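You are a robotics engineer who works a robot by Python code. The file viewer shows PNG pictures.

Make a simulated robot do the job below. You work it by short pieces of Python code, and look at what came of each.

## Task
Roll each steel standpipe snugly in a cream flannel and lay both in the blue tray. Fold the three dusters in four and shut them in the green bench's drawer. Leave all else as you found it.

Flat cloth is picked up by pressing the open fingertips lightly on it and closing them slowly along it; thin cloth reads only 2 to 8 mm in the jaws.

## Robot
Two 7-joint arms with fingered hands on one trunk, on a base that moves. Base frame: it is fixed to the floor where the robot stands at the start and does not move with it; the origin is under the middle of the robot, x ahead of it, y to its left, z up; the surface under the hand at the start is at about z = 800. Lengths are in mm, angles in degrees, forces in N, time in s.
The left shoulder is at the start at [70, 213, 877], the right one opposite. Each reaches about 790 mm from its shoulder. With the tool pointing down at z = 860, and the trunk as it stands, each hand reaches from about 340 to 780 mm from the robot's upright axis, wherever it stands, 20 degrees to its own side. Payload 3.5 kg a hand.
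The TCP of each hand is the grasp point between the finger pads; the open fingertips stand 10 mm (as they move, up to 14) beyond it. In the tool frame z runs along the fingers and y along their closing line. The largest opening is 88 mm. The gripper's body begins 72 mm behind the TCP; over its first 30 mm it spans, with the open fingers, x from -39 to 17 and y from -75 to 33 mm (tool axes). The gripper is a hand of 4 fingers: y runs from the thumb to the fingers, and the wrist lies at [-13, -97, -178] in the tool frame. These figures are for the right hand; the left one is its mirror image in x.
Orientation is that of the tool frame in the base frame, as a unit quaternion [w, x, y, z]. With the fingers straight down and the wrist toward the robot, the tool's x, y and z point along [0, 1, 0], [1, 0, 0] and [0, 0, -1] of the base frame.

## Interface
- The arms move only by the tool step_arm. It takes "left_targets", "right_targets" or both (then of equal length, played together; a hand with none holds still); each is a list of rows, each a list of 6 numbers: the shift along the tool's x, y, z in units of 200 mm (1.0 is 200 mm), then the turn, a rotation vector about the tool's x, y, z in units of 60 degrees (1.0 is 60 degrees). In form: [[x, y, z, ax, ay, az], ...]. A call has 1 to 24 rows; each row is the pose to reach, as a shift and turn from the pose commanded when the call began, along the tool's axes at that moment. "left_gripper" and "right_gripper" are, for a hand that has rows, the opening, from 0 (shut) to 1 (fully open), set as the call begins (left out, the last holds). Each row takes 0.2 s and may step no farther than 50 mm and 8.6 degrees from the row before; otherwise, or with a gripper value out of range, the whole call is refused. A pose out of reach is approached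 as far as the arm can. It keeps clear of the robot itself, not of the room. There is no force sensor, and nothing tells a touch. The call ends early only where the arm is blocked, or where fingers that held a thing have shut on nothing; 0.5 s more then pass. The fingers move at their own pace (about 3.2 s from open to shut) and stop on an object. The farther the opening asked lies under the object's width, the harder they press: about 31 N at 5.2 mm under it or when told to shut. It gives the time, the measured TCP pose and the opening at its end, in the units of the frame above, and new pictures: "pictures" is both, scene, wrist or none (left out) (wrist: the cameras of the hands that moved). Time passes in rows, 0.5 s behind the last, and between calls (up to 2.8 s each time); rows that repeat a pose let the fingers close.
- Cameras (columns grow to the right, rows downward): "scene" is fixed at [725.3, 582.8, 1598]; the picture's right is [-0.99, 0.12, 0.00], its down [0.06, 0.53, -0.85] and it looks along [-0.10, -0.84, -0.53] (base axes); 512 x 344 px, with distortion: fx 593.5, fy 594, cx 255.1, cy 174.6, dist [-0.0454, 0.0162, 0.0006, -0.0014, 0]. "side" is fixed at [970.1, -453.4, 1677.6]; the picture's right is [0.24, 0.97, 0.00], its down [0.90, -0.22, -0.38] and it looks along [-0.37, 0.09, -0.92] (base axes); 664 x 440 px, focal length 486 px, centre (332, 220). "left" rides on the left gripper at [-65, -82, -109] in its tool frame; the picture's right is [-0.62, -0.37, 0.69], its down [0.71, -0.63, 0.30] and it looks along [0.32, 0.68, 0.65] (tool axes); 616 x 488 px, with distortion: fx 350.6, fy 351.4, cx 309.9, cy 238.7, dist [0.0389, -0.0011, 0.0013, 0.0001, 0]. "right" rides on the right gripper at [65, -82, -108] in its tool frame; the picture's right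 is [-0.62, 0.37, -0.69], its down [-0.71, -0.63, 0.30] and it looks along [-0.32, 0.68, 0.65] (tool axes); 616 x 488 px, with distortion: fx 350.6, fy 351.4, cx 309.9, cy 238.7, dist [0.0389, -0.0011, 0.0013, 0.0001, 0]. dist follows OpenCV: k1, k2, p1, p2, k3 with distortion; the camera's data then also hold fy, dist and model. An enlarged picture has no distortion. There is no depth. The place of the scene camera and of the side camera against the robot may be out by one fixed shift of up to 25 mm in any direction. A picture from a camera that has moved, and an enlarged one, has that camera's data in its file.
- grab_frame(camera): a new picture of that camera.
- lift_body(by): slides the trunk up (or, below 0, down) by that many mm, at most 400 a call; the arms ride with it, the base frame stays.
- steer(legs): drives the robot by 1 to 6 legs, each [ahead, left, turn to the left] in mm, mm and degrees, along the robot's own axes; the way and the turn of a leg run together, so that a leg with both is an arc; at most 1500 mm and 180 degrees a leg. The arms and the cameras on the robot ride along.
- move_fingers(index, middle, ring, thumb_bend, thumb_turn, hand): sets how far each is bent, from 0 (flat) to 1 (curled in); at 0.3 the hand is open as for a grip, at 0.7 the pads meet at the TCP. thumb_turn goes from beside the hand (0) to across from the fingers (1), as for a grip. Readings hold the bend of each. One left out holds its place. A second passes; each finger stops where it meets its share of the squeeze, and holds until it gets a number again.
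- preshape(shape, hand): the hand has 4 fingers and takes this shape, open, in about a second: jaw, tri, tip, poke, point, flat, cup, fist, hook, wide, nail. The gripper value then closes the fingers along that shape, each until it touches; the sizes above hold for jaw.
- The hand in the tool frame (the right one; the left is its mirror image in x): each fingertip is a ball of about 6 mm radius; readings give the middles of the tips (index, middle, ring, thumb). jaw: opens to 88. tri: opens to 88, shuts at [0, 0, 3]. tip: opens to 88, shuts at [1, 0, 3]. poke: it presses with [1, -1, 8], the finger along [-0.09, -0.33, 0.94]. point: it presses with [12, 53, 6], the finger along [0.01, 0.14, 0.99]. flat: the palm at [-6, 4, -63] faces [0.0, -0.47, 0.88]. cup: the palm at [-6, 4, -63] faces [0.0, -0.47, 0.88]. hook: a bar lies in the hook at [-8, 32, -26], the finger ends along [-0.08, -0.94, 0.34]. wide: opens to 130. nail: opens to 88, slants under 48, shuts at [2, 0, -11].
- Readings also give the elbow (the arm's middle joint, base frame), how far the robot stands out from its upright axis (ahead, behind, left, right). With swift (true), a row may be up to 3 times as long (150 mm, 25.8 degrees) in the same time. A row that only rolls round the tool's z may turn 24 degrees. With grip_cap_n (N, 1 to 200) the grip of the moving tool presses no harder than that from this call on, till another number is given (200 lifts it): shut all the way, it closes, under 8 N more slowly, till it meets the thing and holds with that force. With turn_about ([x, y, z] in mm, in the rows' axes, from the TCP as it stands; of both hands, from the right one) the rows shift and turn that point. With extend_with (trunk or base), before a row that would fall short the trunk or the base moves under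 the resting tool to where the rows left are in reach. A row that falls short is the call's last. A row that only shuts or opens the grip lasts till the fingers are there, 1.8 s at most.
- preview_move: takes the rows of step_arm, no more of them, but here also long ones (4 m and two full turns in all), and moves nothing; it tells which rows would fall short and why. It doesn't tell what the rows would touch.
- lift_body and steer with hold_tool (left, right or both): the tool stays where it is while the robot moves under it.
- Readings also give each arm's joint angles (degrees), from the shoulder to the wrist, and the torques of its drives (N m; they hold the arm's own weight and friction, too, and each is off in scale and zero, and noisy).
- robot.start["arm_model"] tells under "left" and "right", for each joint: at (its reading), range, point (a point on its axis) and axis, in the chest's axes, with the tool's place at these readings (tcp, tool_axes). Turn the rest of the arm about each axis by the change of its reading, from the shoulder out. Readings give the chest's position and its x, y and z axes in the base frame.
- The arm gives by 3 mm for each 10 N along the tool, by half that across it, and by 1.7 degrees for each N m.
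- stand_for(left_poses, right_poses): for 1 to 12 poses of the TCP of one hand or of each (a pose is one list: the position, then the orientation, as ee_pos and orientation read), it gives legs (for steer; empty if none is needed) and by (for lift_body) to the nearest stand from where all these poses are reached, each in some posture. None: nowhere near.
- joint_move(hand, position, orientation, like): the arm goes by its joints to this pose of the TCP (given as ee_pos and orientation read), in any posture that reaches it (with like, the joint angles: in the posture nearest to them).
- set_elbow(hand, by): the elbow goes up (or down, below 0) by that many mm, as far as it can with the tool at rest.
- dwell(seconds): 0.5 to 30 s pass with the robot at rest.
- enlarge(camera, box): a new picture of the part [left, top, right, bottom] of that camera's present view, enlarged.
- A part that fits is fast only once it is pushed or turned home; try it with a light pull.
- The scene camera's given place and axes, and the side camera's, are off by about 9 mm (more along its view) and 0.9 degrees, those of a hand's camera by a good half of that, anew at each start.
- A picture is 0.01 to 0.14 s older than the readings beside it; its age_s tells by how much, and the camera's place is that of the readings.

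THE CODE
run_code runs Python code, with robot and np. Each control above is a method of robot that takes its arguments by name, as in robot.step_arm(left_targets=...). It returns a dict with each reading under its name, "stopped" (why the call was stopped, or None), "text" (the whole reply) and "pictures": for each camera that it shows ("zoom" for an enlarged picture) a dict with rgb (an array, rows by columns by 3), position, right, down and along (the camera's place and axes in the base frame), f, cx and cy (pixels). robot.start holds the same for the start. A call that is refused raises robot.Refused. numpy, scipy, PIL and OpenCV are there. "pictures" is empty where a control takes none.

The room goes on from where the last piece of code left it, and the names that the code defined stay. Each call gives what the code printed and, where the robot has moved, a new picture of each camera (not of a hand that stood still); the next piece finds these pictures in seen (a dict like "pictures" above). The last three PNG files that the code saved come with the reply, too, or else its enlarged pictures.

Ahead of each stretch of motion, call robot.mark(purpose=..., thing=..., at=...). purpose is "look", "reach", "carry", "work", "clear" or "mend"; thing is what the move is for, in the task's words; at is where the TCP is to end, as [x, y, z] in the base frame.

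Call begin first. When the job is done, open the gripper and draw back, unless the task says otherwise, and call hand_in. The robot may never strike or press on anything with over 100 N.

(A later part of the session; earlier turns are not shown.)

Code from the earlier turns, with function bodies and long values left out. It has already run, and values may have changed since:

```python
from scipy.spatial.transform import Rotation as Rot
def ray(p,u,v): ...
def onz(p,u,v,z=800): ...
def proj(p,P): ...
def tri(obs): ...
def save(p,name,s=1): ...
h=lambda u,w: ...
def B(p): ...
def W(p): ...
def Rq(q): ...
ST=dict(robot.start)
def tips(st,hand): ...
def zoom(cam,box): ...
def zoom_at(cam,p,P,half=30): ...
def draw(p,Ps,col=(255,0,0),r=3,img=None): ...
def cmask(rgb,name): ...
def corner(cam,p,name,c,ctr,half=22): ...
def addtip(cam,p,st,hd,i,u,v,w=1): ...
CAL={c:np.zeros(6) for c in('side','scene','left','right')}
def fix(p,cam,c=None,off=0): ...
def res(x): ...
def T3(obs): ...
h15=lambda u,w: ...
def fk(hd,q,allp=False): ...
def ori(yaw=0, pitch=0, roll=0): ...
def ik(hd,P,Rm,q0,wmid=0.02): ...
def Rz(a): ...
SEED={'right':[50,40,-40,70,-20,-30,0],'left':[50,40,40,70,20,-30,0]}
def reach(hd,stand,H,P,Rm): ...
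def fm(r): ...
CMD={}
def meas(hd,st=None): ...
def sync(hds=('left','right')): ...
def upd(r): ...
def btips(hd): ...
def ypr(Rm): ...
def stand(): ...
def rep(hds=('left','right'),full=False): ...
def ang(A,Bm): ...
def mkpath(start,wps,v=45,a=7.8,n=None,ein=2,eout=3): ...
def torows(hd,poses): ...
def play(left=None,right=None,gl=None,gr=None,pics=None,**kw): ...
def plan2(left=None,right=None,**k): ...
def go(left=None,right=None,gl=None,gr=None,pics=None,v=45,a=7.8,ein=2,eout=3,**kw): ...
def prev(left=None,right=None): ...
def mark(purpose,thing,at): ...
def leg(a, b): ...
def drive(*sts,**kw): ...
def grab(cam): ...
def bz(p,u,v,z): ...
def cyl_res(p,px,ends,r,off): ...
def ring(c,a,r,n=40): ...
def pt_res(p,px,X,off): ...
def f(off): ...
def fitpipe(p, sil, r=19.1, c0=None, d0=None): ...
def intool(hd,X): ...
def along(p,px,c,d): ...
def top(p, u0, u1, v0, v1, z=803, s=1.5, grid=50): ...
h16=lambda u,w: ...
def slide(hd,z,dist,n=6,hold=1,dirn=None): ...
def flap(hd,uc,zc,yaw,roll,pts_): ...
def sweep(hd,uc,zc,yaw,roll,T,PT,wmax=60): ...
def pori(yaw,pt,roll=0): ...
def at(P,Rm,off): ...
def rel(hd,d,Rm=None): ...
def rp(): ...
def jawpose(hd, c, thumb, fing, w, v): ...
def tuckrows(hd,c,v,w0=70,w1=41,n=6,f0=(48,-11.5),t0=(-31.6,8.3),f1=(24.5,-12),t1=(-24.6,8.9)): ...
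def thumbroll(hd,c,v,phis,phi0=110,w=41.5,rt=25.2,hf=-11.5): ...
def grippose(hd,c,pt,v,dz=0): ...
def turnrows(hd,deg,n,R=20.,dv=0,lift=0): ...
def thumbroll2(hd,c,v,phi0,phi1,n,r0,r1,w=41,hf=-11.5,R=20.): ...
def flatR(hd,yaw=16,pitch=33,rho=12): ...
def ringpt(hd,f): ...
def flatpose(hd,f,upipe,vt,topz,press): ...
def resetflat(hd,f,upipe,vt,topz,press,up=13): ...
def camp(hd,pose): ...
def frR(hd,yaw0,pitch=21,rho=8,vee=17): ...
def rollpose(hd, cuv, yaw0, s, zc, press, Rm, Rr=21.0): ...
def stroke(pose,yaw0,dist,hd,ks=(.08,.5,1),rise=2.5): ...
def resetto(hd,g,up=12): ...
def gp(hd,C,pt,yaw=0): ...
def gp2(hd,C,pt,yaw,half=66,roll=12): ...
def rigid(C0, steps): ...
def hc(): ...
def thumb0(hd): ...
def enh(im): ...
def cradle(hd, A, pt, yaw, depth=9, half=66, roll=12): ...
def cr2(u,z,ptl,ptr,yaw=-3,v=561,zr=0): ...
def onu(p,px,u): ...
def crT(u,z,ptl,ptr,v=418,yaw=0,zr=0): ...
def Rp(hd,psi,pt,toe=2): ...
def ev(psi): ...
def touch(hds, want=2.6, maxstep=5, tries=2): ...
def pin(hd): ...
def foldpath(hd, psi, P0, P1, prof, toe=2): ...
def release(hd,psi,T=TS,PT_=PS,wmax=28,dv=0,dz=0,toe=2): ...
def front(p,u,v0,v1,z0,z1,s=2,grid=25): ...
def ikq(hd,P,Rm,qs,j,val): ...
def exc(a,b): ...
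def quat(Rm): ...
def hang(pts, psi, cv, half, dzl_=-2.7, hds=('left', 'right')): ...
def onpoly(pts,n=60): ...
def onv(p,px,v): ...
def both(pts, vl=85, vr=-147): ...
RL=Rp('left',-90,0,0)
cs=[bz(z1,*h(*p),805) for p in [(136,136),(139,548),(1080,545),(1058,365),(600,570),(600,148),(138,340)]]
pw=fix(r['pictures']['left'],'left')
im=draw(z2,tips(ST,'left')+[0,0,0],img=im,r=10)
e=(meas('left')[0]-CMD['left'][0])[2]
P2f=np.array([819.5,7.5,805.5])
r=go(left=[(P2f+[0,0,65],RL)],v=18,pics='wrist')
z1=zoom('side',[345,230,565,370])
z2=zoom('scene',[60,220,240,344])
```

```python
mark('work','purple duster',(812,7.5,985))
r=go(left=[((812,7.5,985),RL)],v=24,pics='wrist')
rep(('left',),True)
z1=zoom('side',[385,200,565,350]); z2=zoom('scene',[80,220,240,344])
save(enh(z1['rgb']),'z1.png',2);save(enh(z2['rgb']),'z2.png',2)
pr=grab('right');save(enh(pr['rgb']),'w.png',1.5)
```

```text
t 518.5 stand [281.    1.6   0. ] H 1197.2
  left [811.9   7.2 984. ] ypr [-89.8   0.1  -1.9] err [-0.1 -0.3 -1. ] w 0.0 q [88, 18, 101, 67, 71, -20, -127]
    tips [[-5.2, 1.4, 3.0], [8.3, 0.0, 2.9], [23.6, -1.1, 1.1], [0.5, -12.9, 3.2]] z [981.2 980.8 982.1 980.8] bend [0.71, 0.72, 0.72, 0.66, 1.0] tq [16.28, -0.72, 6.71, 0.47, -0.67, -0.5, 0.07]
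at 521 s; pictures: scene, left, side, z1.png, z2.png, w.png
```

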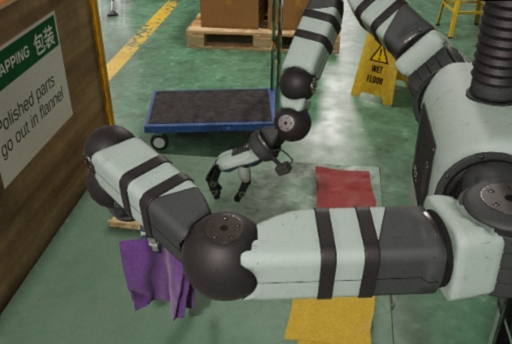

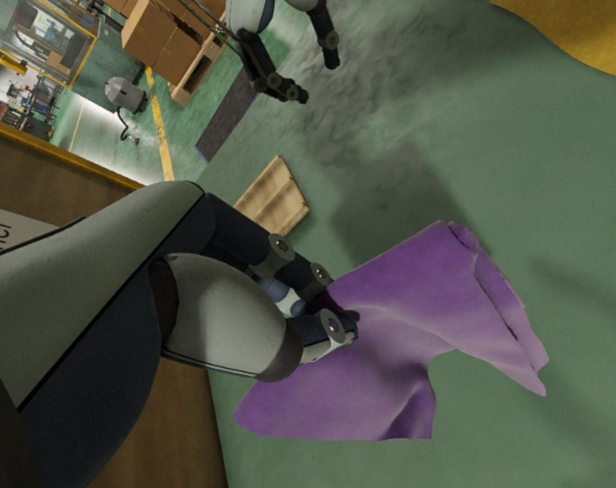

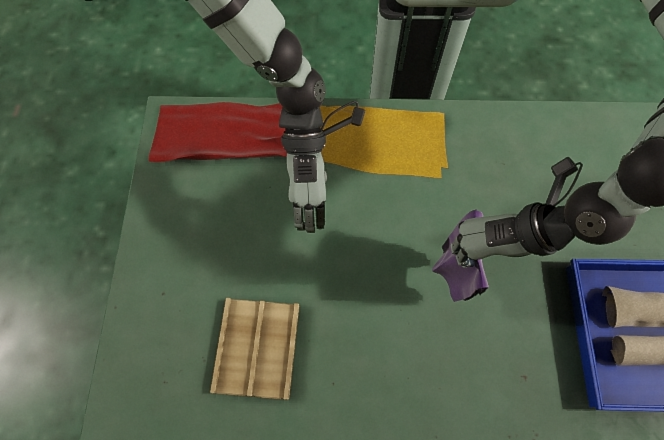

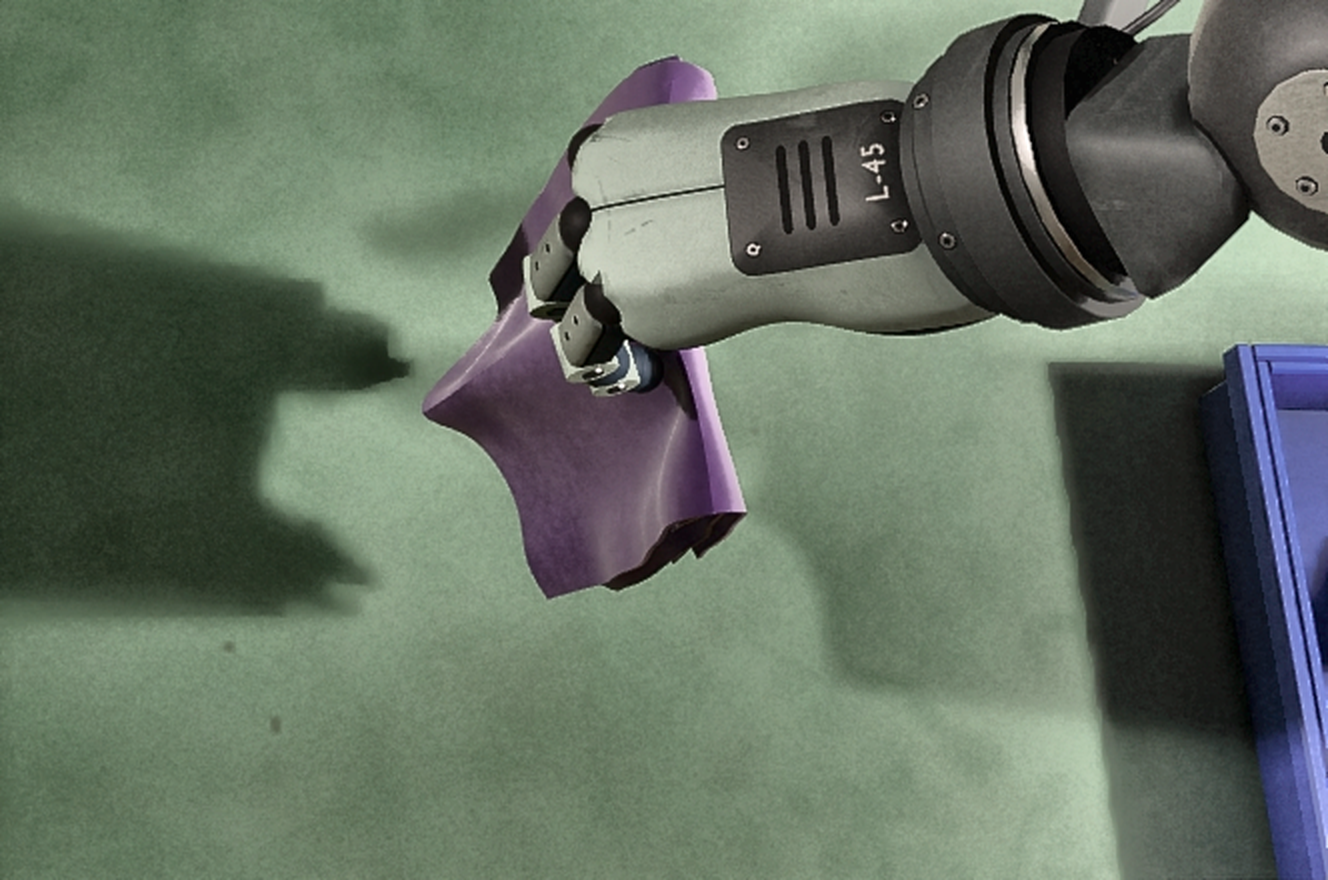

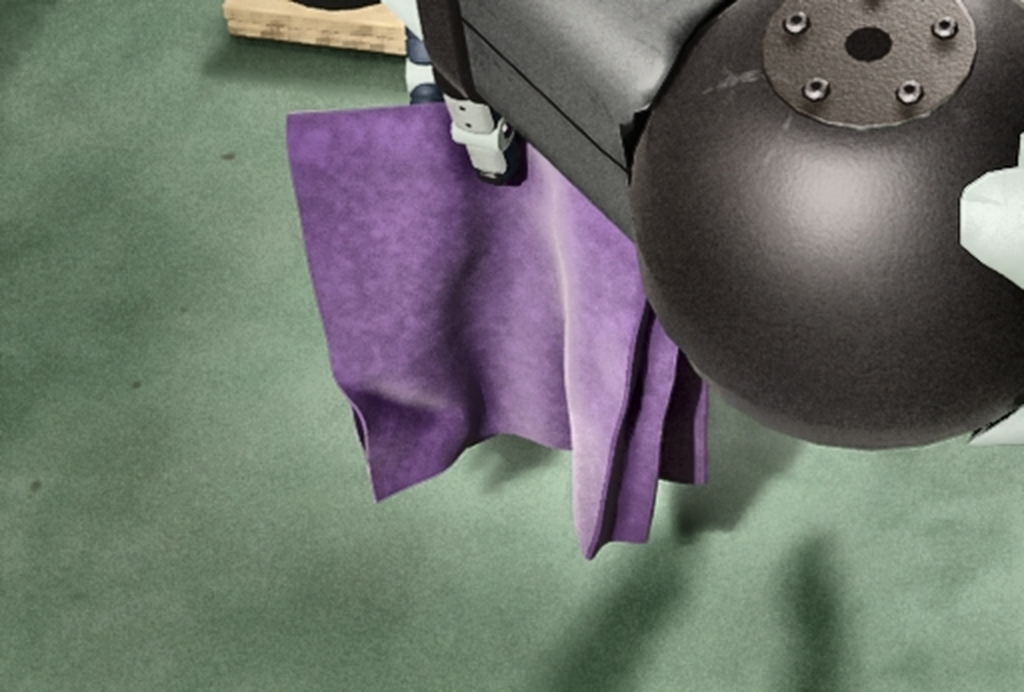

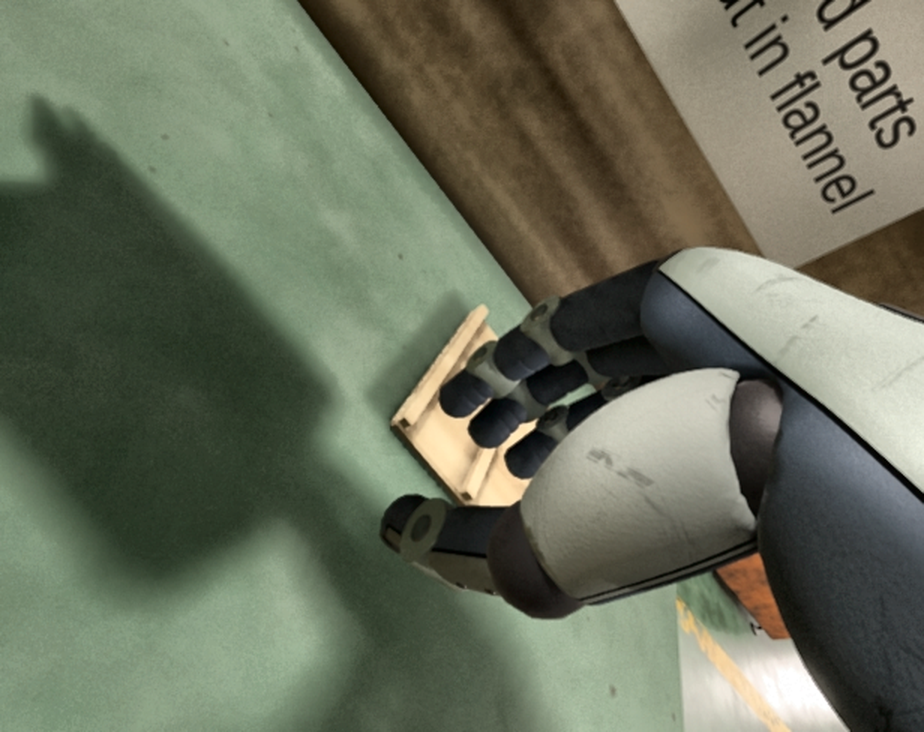

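```python
def scan(hd,S_,H_,poses,q0=None):
    q=np.array(SEED[hd] if q0 is None else q0,float);out=[];Ms=Rz(S_[2])
    for P,Rm in poses:
        q,e_,m=ik(hd,Ms.T@(np.array(P,float)-[S_[0],S_[1],H_]),Ms.T@Rm,q);out.append((np.round(q).astype(int).tolist(),round(float(e_),1),round(float(m))))
    return out
for H_ in (1197,1100):
  for S_ in [(-100,-260,0),(-150,-260,0),(-210,-260,0),(-210,-170,0)]:
    for pt in (40,55):
        o=scan('right',S_,H_,[((u_,-311,678),Rp('right',0,pt,0)) for u_ in (383,300,220,160,120)])
        print(H_,S_,pt,[(e_,m) for q,e_,m in o],o[0][0],o[-2][0])
for H_ in (1197,1100):
  for S_ in [(-70,-270,0),(-100,-270,0),(-130,-270,0)]:
    print(H_,S_,scan('right',S_,H_,[((500,-432,809),Rp('right',93,0,0))]),scan('left',S_,H_,[((512,-115,806),Rp('left',-94,0,0))]))
```

```text
1197 (-100, -260, 0) 40 [(0.0, 22), (0.0, 15), (0.0, 2), (18.6, 0), (36.0, 0)] [52, -1, 19, 59, -51, 79, -68] [47, -11, 14, 87, 0, 115, -16]
1197 (-100, -260, 0) 55 [(0.0, 16), (0.0, 2), (9.0, 0), (9.1, 0), (16.3, 0)] [37, -7, 10, 31, -52, 83, -62] [3, -9, -25, 2, -84, 114, -92]
1197 (-150, -260, 0) 40 [(0.0, 24), (0.0, 17), (0.0, 10), (0.0, 1), (14.0, 0)] [50, 1, 30, 50, -42, 67, -66] [48, -5, 26, 85, 24, 114, -2]
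1197 (-150, -260, 0) 55 [(0.0, 14), (0.0, 15), (0.1, 0), (9.7, 0), (9.2, 0)] [41, -9, 12, 27, -25, 77, -37] [13, -11, -24, 13, -84, 115, -89]
1197 (-210, -260, 0) 40 [(0.0, 20), (0.0, 25), (0.0, 15), (0.0, 10), (0.0, 3)] [48, -3, 35, 32, -26, 54, -53] [53, -6, 26, 81, 27, 105, 1]
1197 (-210, -260, 0) 55 [(14.5, 9), (0.0, 16), (0.0, 13), (0.1, 0), (7.9, 0)] [39, -13, 8, 11, 0, 62, -14] [27, -14, -21, 29, -84, 114, -85]
1197 (-210, -170, 0) 40 [(0.0, 31), (0.0, 30), (0.0, 18), (0.0, 7), (0.0, 1)] [53, 8, 27, 42, -33, 55, -49] [57, 0, 15, 87, 24, 108, 10]
1197 (-210, -170, 0) 55 [(3.0, 9), (0.0, 24), (0.1, 8), (6.2, 0), (28.1, 0)] [39, -5, 2, 11, 0, 64, -4] [48, -5, 3, 72, 0, 115, -4]
1100 (-100, -260, 0) 40 [(0.0, 21), (0.0, 5), (24.9, 0), (54.4, 0), (73.4, 0)] [76, 0, 32, 94, 23, 94, -7] [67, -6, 22, 118, 0, 115, -21]
1100 (-100, -260, 0) 55 [(0.0, 7), (21.6, 0), (64.8, 0), (95.0, 0), (114.1, 0)] [68, -5, 27, 83, 27, 108, 0] [66, -10, 17, 110, 0, 115, -18]
1100 (-150, -260, 0) 40 [(0.0, 25), (0.0, 14), (0.0, 0), (29.9, 0), (49.6, 0)] [74, 2, 22, 84, -41, 83, -61] [69, -5, 22, 114, 0, 115, -22]
1100 (-150, -260, 0) 55 [(0.0, 15), (0.0, 1), (38.3, 0), (70.0, 0), (90.1, 0)] [70, -8, 21, 75, 19, 98, -3] [68, -10, 17, 106, 0, 115, -18]
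1100 (-210, -260, 0) 40 [(0.0, 30), (0.0, 22), (0.0, 10), (0.0, 0), (19.9, 0)] [70, 7, 35, 71, -32, 69, -64] [68, 0, 30, 108, 13, 115, -16]
1100 (-210, -260, 0) 55 [(0.0, 21), (0.0, 13), (4.3, 0), (38.3, 0), (59.6, 0)] [60, -2, 20, 51, -52, 76, -68] [69, -9, 17, 99, 0, 115, -18]
1100 (-210, -170, 0) 40 [(0.0, 37), (0.0, 22), (0.0, 9), (3.1, 0), (23.8, 0)] [75, 14, 22, 76, -42, 66, -61] [75, -2, 8, 114, 0, 115, -7]
1100 (-210, -170, 0) 55 [(0.0, 26), (0.0, 11), (11.9, 0), (45.4, 0), (66.7, 0)] [67, 3, 4, 61, -51, 83, -52] [73, -4, 6, 106, 0, 115, -5]
1197 (-70, -270, 0) [([85, 16, 23, 40, -24, -57, -89], 0.0, 38)] [([81, 13, 31, 32, -12, -62, -97], 0.0, 30)]
1197 (-100, -270, 0) [([74, 8, 38, 11, 0, -73, -108], 2.8, 9)] [([74, 7, 38, 11, 0, -71, -108], 12.0, 9)]
1197 (-130, -270, 0) [([74, 8, 38, 11, 0, -70, -107], 22.7, 9)] [([74, 7, 38, 11, 0, -68, -108], 32.0, 9)]
1100 (-70, -270, 0) [([103, 18, 16, 57, -28, -55, -81], 0.0, 41)] [([100, 17, 22, 51, -22, -59, -85], 0.0, 40)]
1100 (-100, -270, 0) [([95, 16, 25, 40, -21, -65, -85], 0.0, 38)] [([91, 13, 32, 31, -9, -71, -94], 0.0, 29)]
1100 (-130, -270, 0) [([83, 8, 37, 11, 0, -81, -102], 4.4, 9)] [([83, 7, 37, 11, 0, -79, -102], 13.6, 9)]
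at 521 s; pictures: none, as the robot has not moved
```

```python
mark('carry','purple duster',(326,-244,984))
drive((-205,-250,0))
rep()
RH=Rp('right',0,45,0)
ph=np.array([315,-318,725.])
mark('reach','drawer handle',ph)
wp=[((270,-410,810),Rp('right',0,30,0)),(ph,RH)]
pl=plan2(None,wp,v=40)
prev(None,pl['right'])
```

```text
t 524.4 stand [-200.5 -252.3   -0.3] H 1197.1
  left [ 330.1 -248.9  984.3] ypr [-90.4   0.   -2. ] err [0. 0. 0.] w 0.0 q [88, 18, 101, 67, 71, -20, -127]
  right [ 256.  -479.9  934.8] ypr [ 1.5 10.   1.7] err [0. 0. 0.] w 26.4 q [133, 42, 17, 134, 17, 45, -30]
every row is in reach
right fingertips at the last pose, as now bent (base frame): [[241.0, -388.0, 735.0], [237.0, -401.0, 735.0], [232.0, -414.0, 737.0], [212.0, -385.0, 709.0]]
at 525 s; pictures: scene, right, left, side
```

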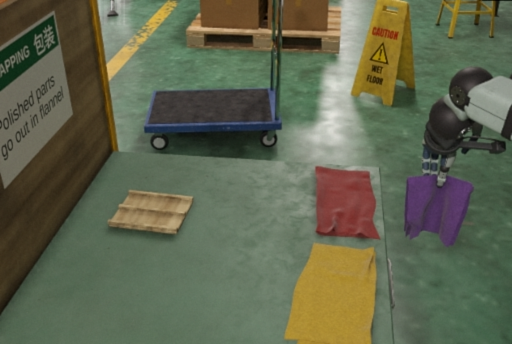

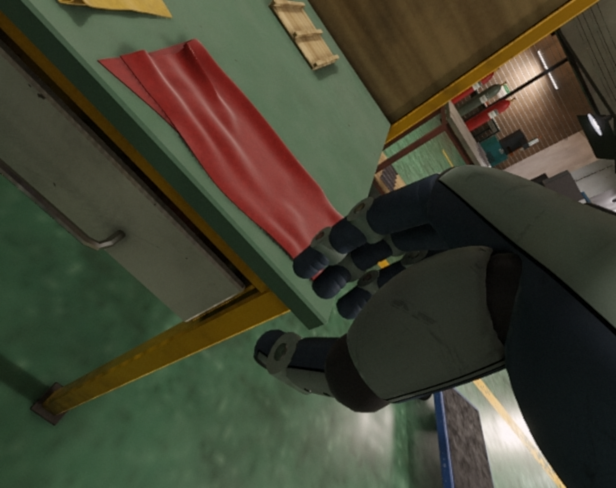

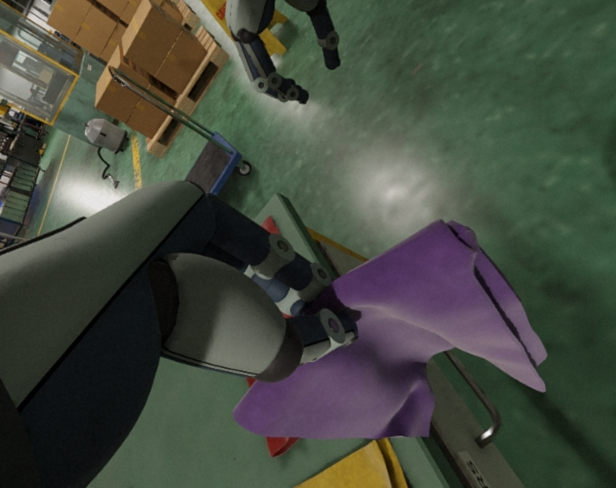

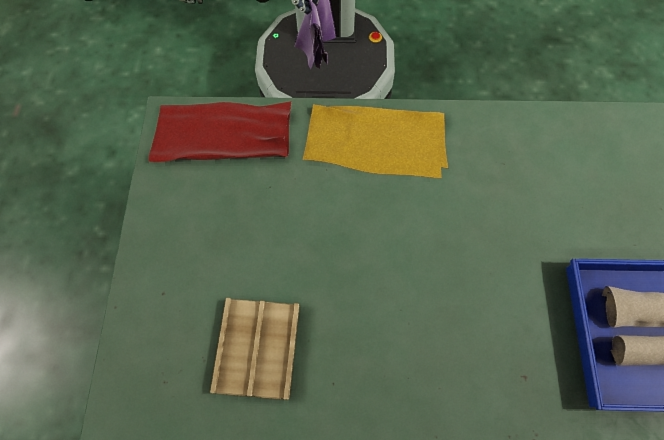

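```python
pr0=grab('right');pl0=grab('left')
def zoomh(cam,box):
    return fix(zoom(cam,box),cam)
zr=zoomh('right',[0,90,280,330]);zl=zoomh('left',[400,330,560,488])
save(enh(zr['rgb']),'zr.png',2);save(enh(zl['rgb']),'zl.png',2)
print(zr['rgb'].shape,zl['rgb'].shape,CAL)
```

```text
(488, 616, 3) (488, 616, 3) {'side': array([ 5.6, -5. ,  9.8, -0.3, -0.5, -0.2]), 'scene': array([ 7.3, 10.3,  7.3,  0.6, -0. ,  0.7]), 'left': array([-1.5,  0.1, -3.6,  0.3,  0.3,  0.1]), 'right': array([ 0.1,  2. , 10.3, -0.1, -0.3, -0. ])}
at 527 s; pictures: zr.png, zl.png
```

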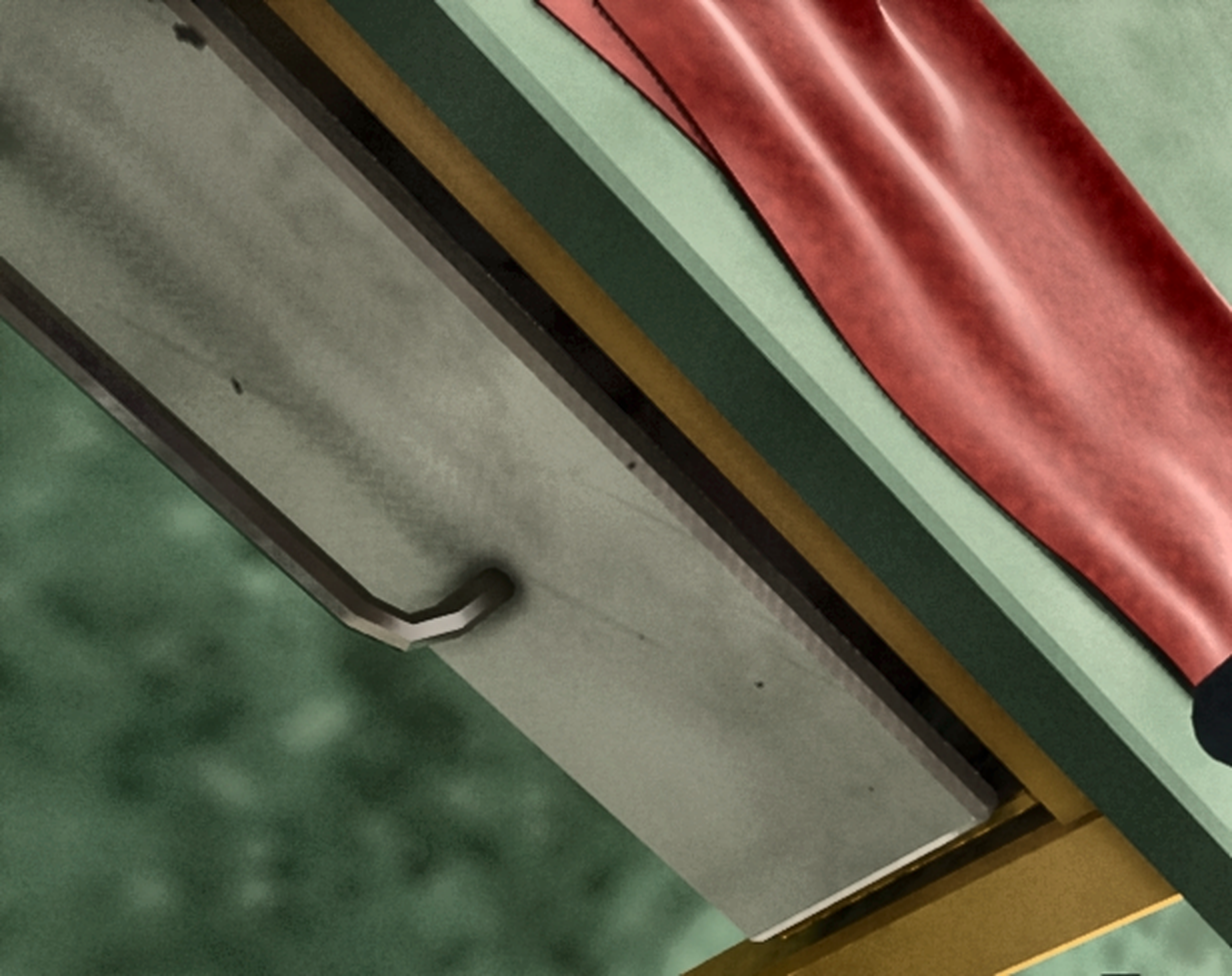

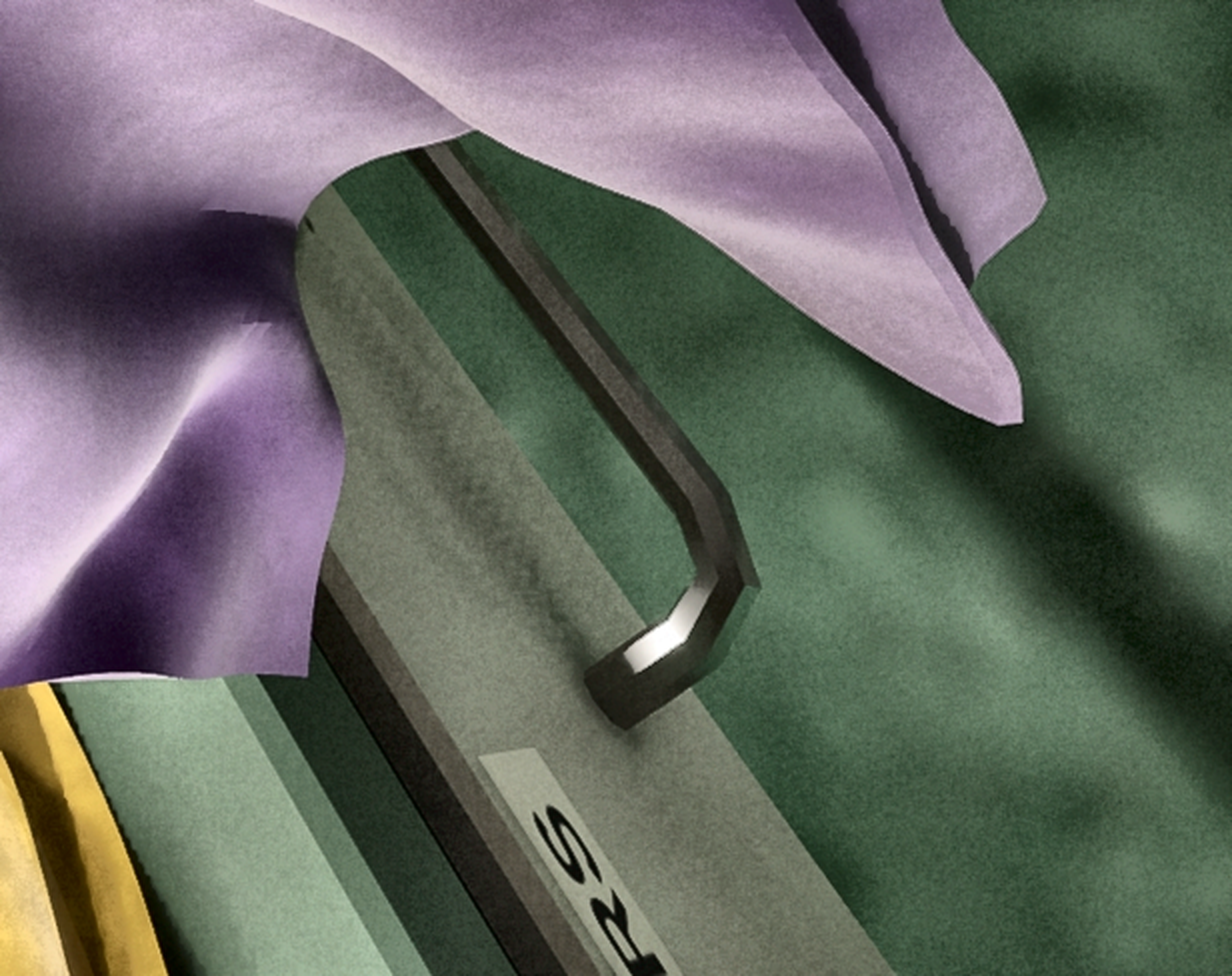

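```python
def plane(p,a,b):
    o,d1=ray(p,*h(*a));_,d2=ray(p,*h(*b));n=np.cross(d1,d2);n/=np.linalg.norm(n);return B(o),B(n)
def line_at(pl1,pl2,v):
    A=np.array([pl1[1],pl2[1],[0,1,0]]);b=np.array([pl1[1]@pl1[0],pl2[1]@pl2[0],v]);return np.linalg.solve(A,b)
for nm,a,b in [('bar',((0,287),(352,604)),((432,147),(700,505))),('front bottom',((440,660),(755,940)),((335,185),(890,970))),('front top (front edge)',((215,75),(975,825)),((345,560),(625,970))),('bench edge top',((440,0),(1228,840)),((225,682),(395,972)))]:
    p1=plane(zr,*a);p2=plane(zl,*b);print(nm,[line_at(p1,p2,v) for v in (-380,-311,-240)])
for u_ in (415,420,425):
    print(u_,'posts',onu(zr,h(497,583),u_),onu(zl,h(607,705),u_),'corners',onu(zr,h(757,940),u_),onu(zr,h(980,822),u_))
```

```text
bar [array([ 377.5, -380. ,  677.4]), array([ 378.5, -311. ,  676.8]), array([ 379.6, -240. ,  676.3])]
front bottom [array([ 411.1, -380. ,  631.4]), array([ 412.6, -311. ,  629. ]), array([ 414.2, -240. ,  626.5])]
front top (front edge) [array([ 422.8, -380. ,  725.1]), array([ 417.8, -311. ,  731.2]), array([ 412.6, -240. ,  737.5])]
bench edge top [array([ 412.5, -380. ,  799.1]), array([ 411. , -311. ,  801.1]), array([ 409.5, -240. ,  803.1])]
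415 posts [ 415.  -397.9  669.4] [ 415.  -221.   668.2] corners [ 415.  -524.3  626.2] [ 415.  -526.2  735.3]
420 posts [ 420.  -397.4  662.4] [ 420.  -223.   653.4] corners [ 420.  -526.3  618.4] [ 420.  -528.3  729.7]
425 posts [ 425.  -396.8  655.4] [ 425.  -224.9  638.6] corners [ 425.  -528.2  610.6] [ 425.  -530.3  724. ]
at 527 s; pictures: none, as the robot has not moved
```

```python
RH=Rp('right',0,45,0)@Rot.from_euler('y',-2,degrees=True).as_matrix()
print(ypr(RH))
bar=np.array([378.5,-305,677.]);zt=RH[:,2]
ph=bar-zt*48
mark('reach','drawer handle',ph)
r=go(right=[((275,-400,810),Rp('right',0,30,0)),(bar-zt*85+[0,-8,0],RH),(ph,RH)],v=40,pics='wrist')
rep(('right',))
pr1=fix(r['pictures']['right'],'right')
im=enh(pr1['rgb']);im=draw(pr1,W(np.array([[378.5,v,677] for v in range(-390,-220,20)])),img=im)
im=draw(pr1,W(np.array([[412,-398,673.5],[412,-221,673.5]])),img=im,col=(0,255,0));save(im,'w.png',2)
```

```text
[ 0. 45. -0.]
t 529.9 stand [-200.6 -252.4   -0.3] H 1196.6
  right [ 345.5 -305.6  709.9] ypr [ 0.2 44.9 -0.4] err [ 1.  -0.6 -1. ] w 26.4 q [56, -1, 24, 56, -45, 76, -66]
at 530 s; pictures: scene, right, side, w.png
```

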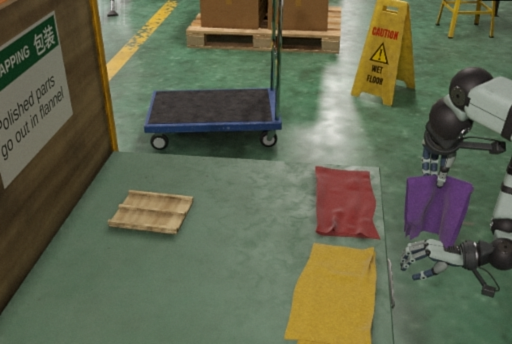

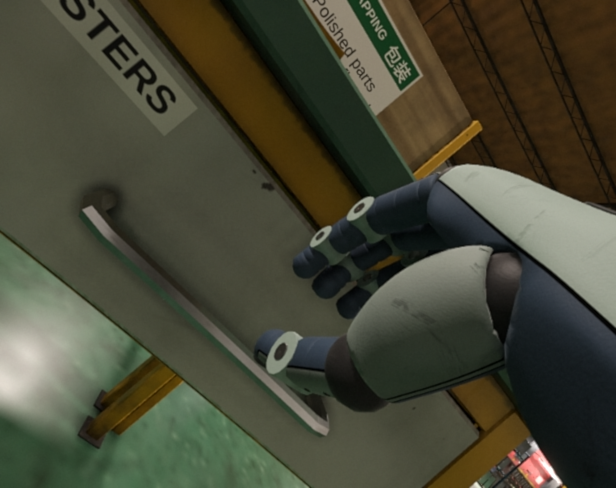

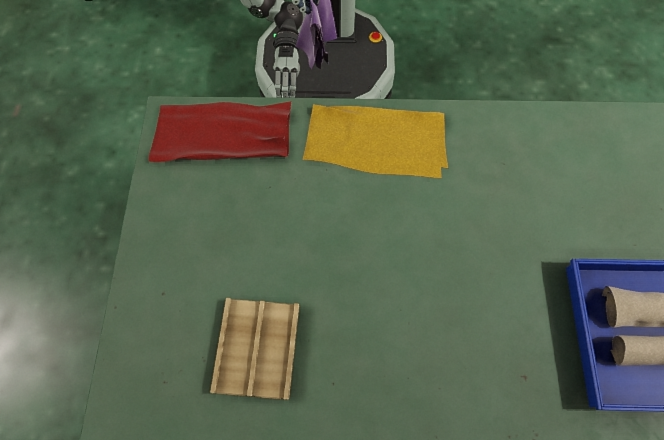

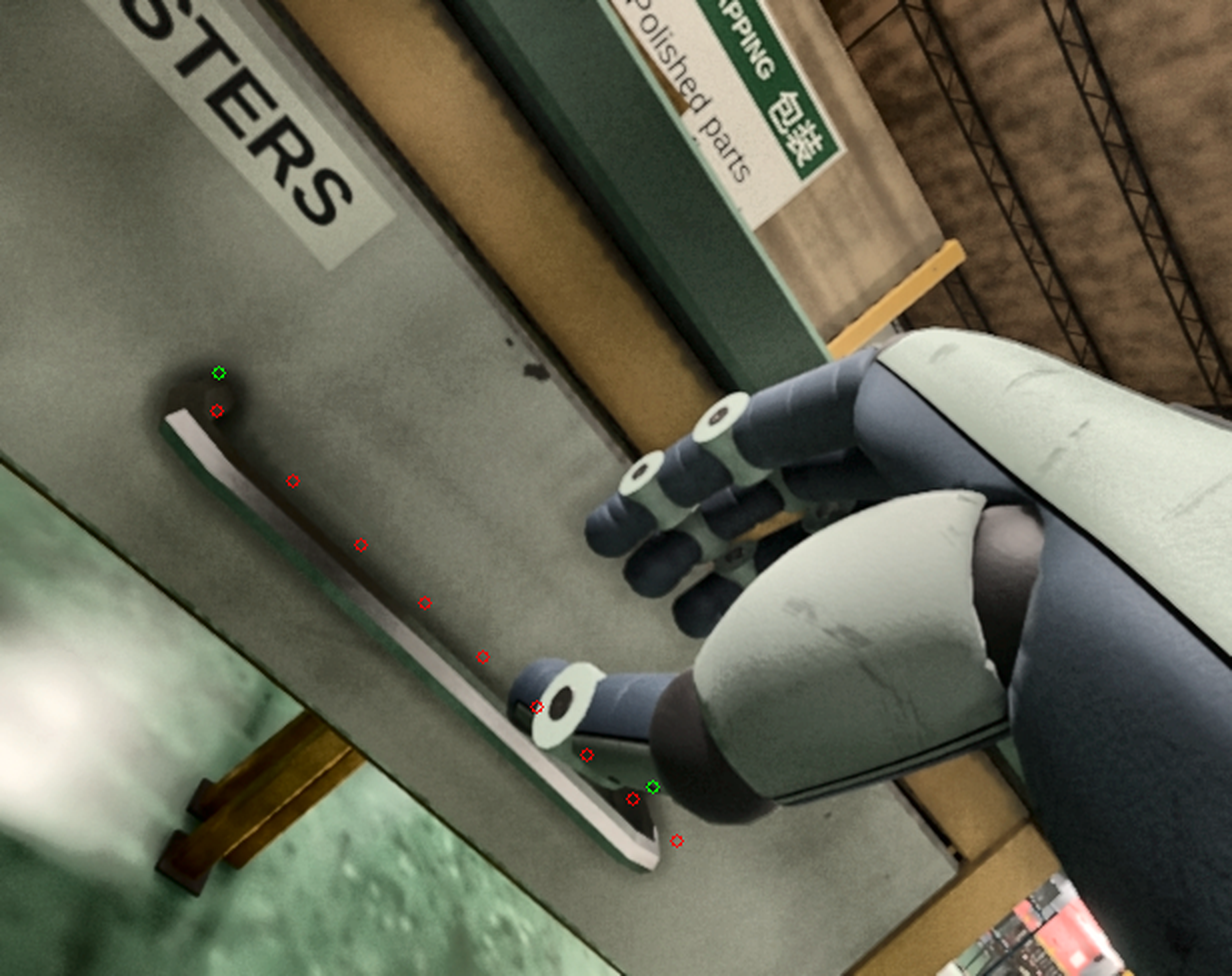

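```python
for nm,a,b in [('bar',((0,287),(352,604)),((215,470),(628,838))),('front bottom',((440,660),(755,940)),((2,460),(585,965)))]:
    p1=plane(zr,*a);p2=plane(pr1,*b);print(nm,[line_at(p1,p2,v) for v in (-380,-311,-240)])
p3=plane(zl,(432,147),(700,505));print('left+near',[line_at(p3,plane(pr1,(215,470),(628,838)),v) for v in (-380,-311,-240)])
print('chip',T3([(zr,*h(188,35)),(pr1,*h(536,372))]),'corner TR',T3([(zr,*h(980,822)),(pr1,*h(955,872))]),'post L',T3([(zl,*h(607,705)),(pr1,*h(205,398))]),'label',T3([(zl,*h(480,757)),(pr1,*h(396,214))]),T3([(zl,*h(535,748)),(pr1,*h(331,269))]))
im=enh(pr1['rgb']);im=draw(pr1,tips(ST,'right'),img=im,r=14);save(im,'w.png',2)
print(btips('right'))
```

```text
bar [array([ 384.5, -380. ,  666.1]), array([ 385.7, -311. ,  665.3]), array([ 387. , -240. ,  664.5])]
front bottom [array([ 424.6, -380. ,  610.2]), array([ 421.8, -311. ,  614.7]), array([ 418.8, -240. ,  619.3])]
left+near [array([ 380. , -380. ,  667.8]), array([ 381.1, -311. ,  667.1]), array([ 382.2, -240. ,  666.3])]
chip (array([ 419. , -271.9,  733. ]), [0.3, 0.3]) corner TR (array([ 419.9, -528. ,  730.2]), [0.3, 0.3]) post L (array([ 416.2, -222.2,  665.1]), [0.8, 0.8]) label (array([ 414.3, -217.8,  731.5]), [1.6, 1.6]) (array([ 414.4, -217.7,  710.3]), [1.6, 1.6])
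[[ 362.6 -300.1  720.1]
 [ 360.8 -314.5  721.4]
 [ 359.4 -328.   723.1]
 [ 333.  -305.5  693.7]]
at 530 s; pictures: w.png
```

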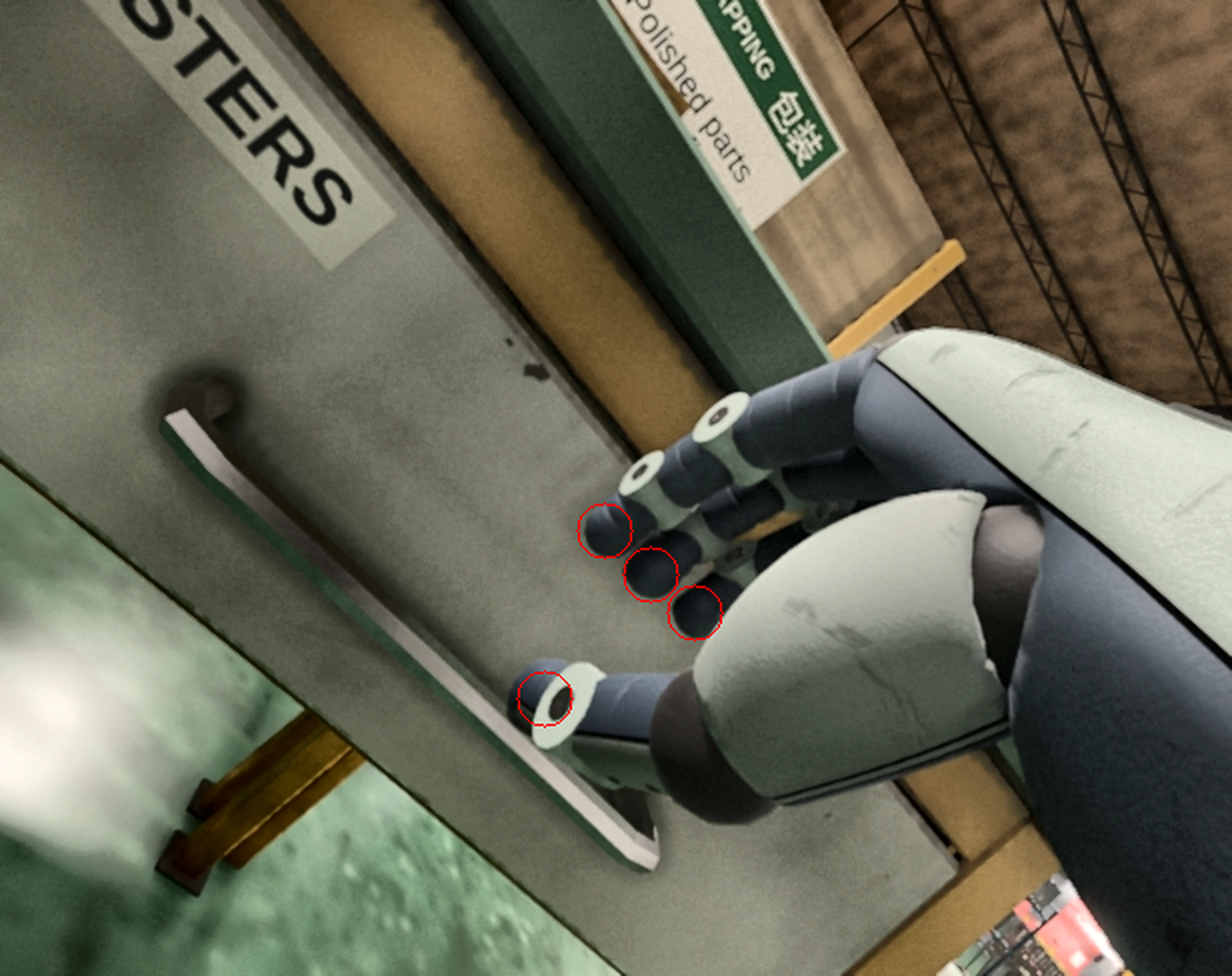

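```python
bar=np.array([384,-305,666.5]);pg=bar+zt*6
mark('reach','drawer handle',pg)
r=go(right=[(bar-zt*24,RH),(pg,RH)],v=20,eout=3,pics='wrist')
rep(('right',),True)
save(enh(r['pictures']['right']['rgb']),'w0.png',1.5)
e=meas('right')[0]-CMD['right'][0]
if np.linalg.norm(e)<3:
    r=play(right=[CMD['right']],gr=0,grip_cap_n=28,pics='wrist')
    rep(('right',),True)
```

```text
time: 532.0
left_ee_pos: [256.3, -323.7, 983.9]
left_orientation: [-0.001, 0.991, -0.132, -0.017]
left_width: 0.0
left_shape: jaw
left_bend: [0.71, 0.72, 0.72, 0.66, 1.0]
left_fingertips: [[-5.2, 1.4, 3.0], [8.3, 0.0, 2.9], [23.6, -1.1, 1.1], [0.5, -12.9, 3.2]]
left_joint angles: [88.5, 17.9, 101.0, 66.5, 71.3, -19.6, -126.9]
left_joint torques: [16.01, 0.79, 6.86, 0.76, -0.78, -0.37, 0.06]
left_elbow: [162.0, -18.0, 1195.0]
right_ee_pos: [296.0, -393.9, 663.7]
right_orientation: [0.304, 0.732, 0.564, 0.232]
right_width: 26.4
right_shape: jaw
right_bend: [0.58, 0.58, 0.58, 0.58, 1.0]
right_fingertips: [[5.5, 19.3, 4.8], [-9.0, 18.9, 2.7], [-22.5, 19.1, 0.5], [0.1, -20.3, 2.7]]
right_joint an
t 532.0 stand [-200.6 -252.4   -0.3] H 1197.1
  right [ 386.8 -305.2  663.7] ypr [ 0.1 45.  -0.3] err [-1.4 -0.2  1.4] w 26.4 q [41, -13, 14, 14, 0, 57, -20]
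    tips [[5.5, 19.3, 4.8], [-9.0, 18.9, 2.7], [-22.5, 19.1, 0.5], [0.1, -20.3, 2.7]] z [673.9 675.2 676.9 647.4] bend [0.58, 0.58, 0.58, 0.58, 1.0] tq [10.28, -3.46, 0.77, -3.35, -0.51, 0.76, 0.01]
t 534.8 stand [-200.5 -252.4   -0.3] H 1196.8
  right [ 388.7 -305.7  662.2] ypr [ 0.3 44.7 -0.5] err [ 0.4 -0.7 -0.1] w 0.0 q [41, -13, 14, 14, 0, 56, -20]
    tips [[4.9, 2.9, 3.8], [-8.8, 3.3, 2.0], [-24.1, 5.4, -0.9], [1.3, -6.7, 1.7]] z [661.5 663.2 666.8 656.3] bend [0.69, 0.71, 0.7, 0.68, 1.0] tq [8.53, -3.99, 0.31, -3.46, -0.79, 1.55, 0.13]
at 535 s; pictures: scene, right, side, w0.png
```

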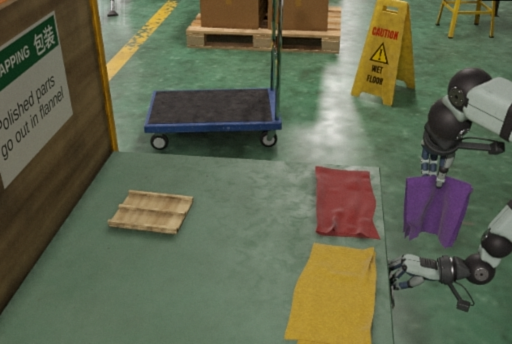

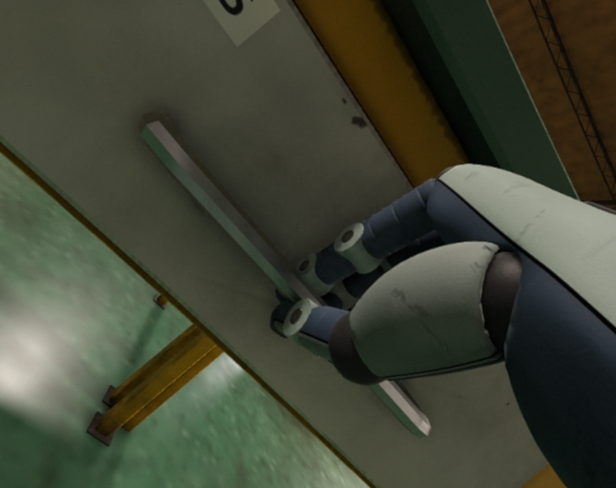

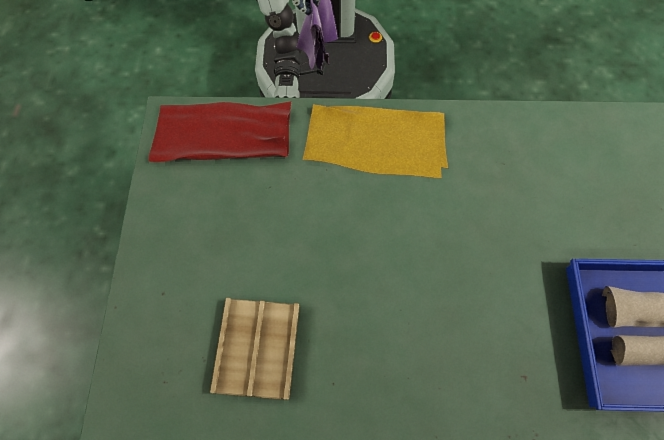

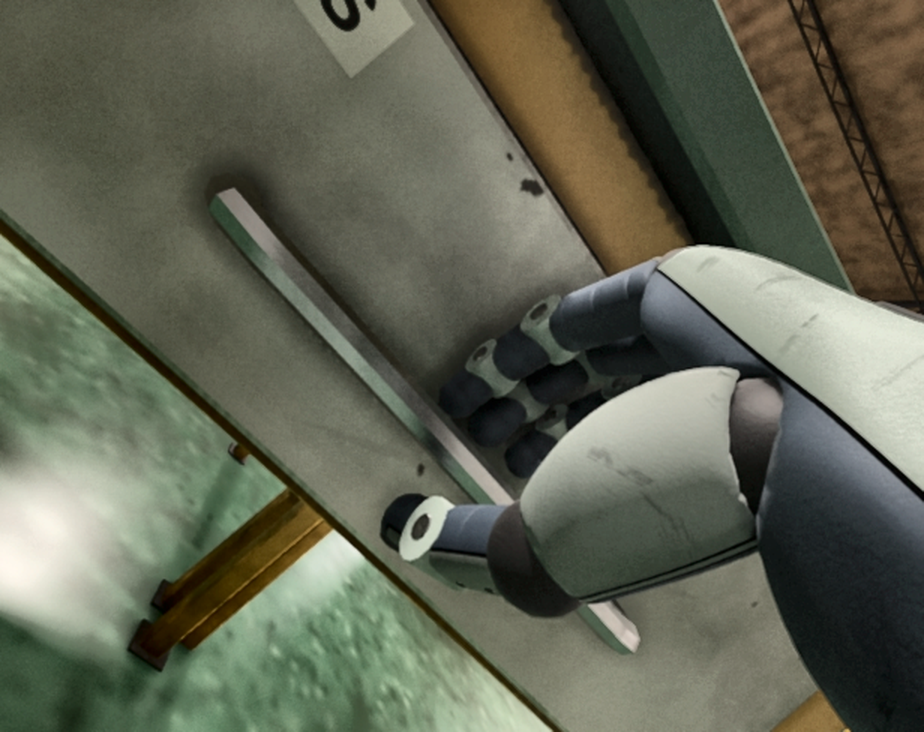

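```python
def RHp(pt): return Rp('right',0,pt,0)@Rot.from_euler('y',-2,degrees=True).as_matrix()
def hpose(u_,pt,z=666.5,v=-305): Rm=RHp(pt);return (np.array([u_,v,z])+Rm[:,2]*6,Rm)
mark('work','drawer',hpose(194,40)[0])
r=play(right=[hpose(384-d,45) for d in (2,6,12,20)],pics='wrist')
rep(('right',),True)
e=meas('right')[0]-CMD['right'][0]
if np.linalg.norm(e)<6 and not r['stopped']:
    r=go(right=[hpose(290,44),hpose(194,40)],v=20,ein=1,eout=3,pics='both')
    rep(('right',),True)
z1=zoom('side',[140,0,420,140]); z2=zoom('scene',[360,170,512,344])
save(enh(z1['rgb']),'z1.png',2);save(enh(z2['rgb']),'z2.png',2)
```

```text
t 536.0 stand [-200.5 -252.4   -0.3] H 1197.1
  right [ 372.9 -306.1  662. ] ypr [ 0.4 44.8 -0.5] err [ 4.6 -1.1 -0.3] w 0.0 q [48, -11, 15, 32, 0, 67, -19]
    tips [[6.0, 3.2, 4.9], [-10.9, 3.2, 2.3], [-24.2, 4.9, 1.1], [1.3, -6.7, 1.7]] z [660.7 662.7 664.8 656.1] bend [0.68, 0.71, 0.7, 0.68, 1.0] tq [6.57, -4.55, 1.25, -0.12, -0.56, 1.98, 0.11]
t 538.6 stand [-200.6 -252.4   -0.3] H 1197.1
  right [ 204.8 -307.8  660.9] ypr [ 0.5 40.2 -0.3] err [ 7.  -2.8 -1. ] w 0.0 q [54, -8, 17, 75, 1, 99, -18]
    tips [[6.0, 3.2, 4.9], [-10.9, 3.5, 3.1], [-24.2, 4.9, 1.1], [1.3, -6.7, 1.7]] z [659.2 660.8 663.3 655.3] bend [0.68, 0.71, 0.7, 0.68, 1.0] tq [2.38, -7.22, 3.13, 6.9, -0.6, 1.8, 0.22]
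at 539 s; pictures: scene, right, side, z1.png, z2.png
```

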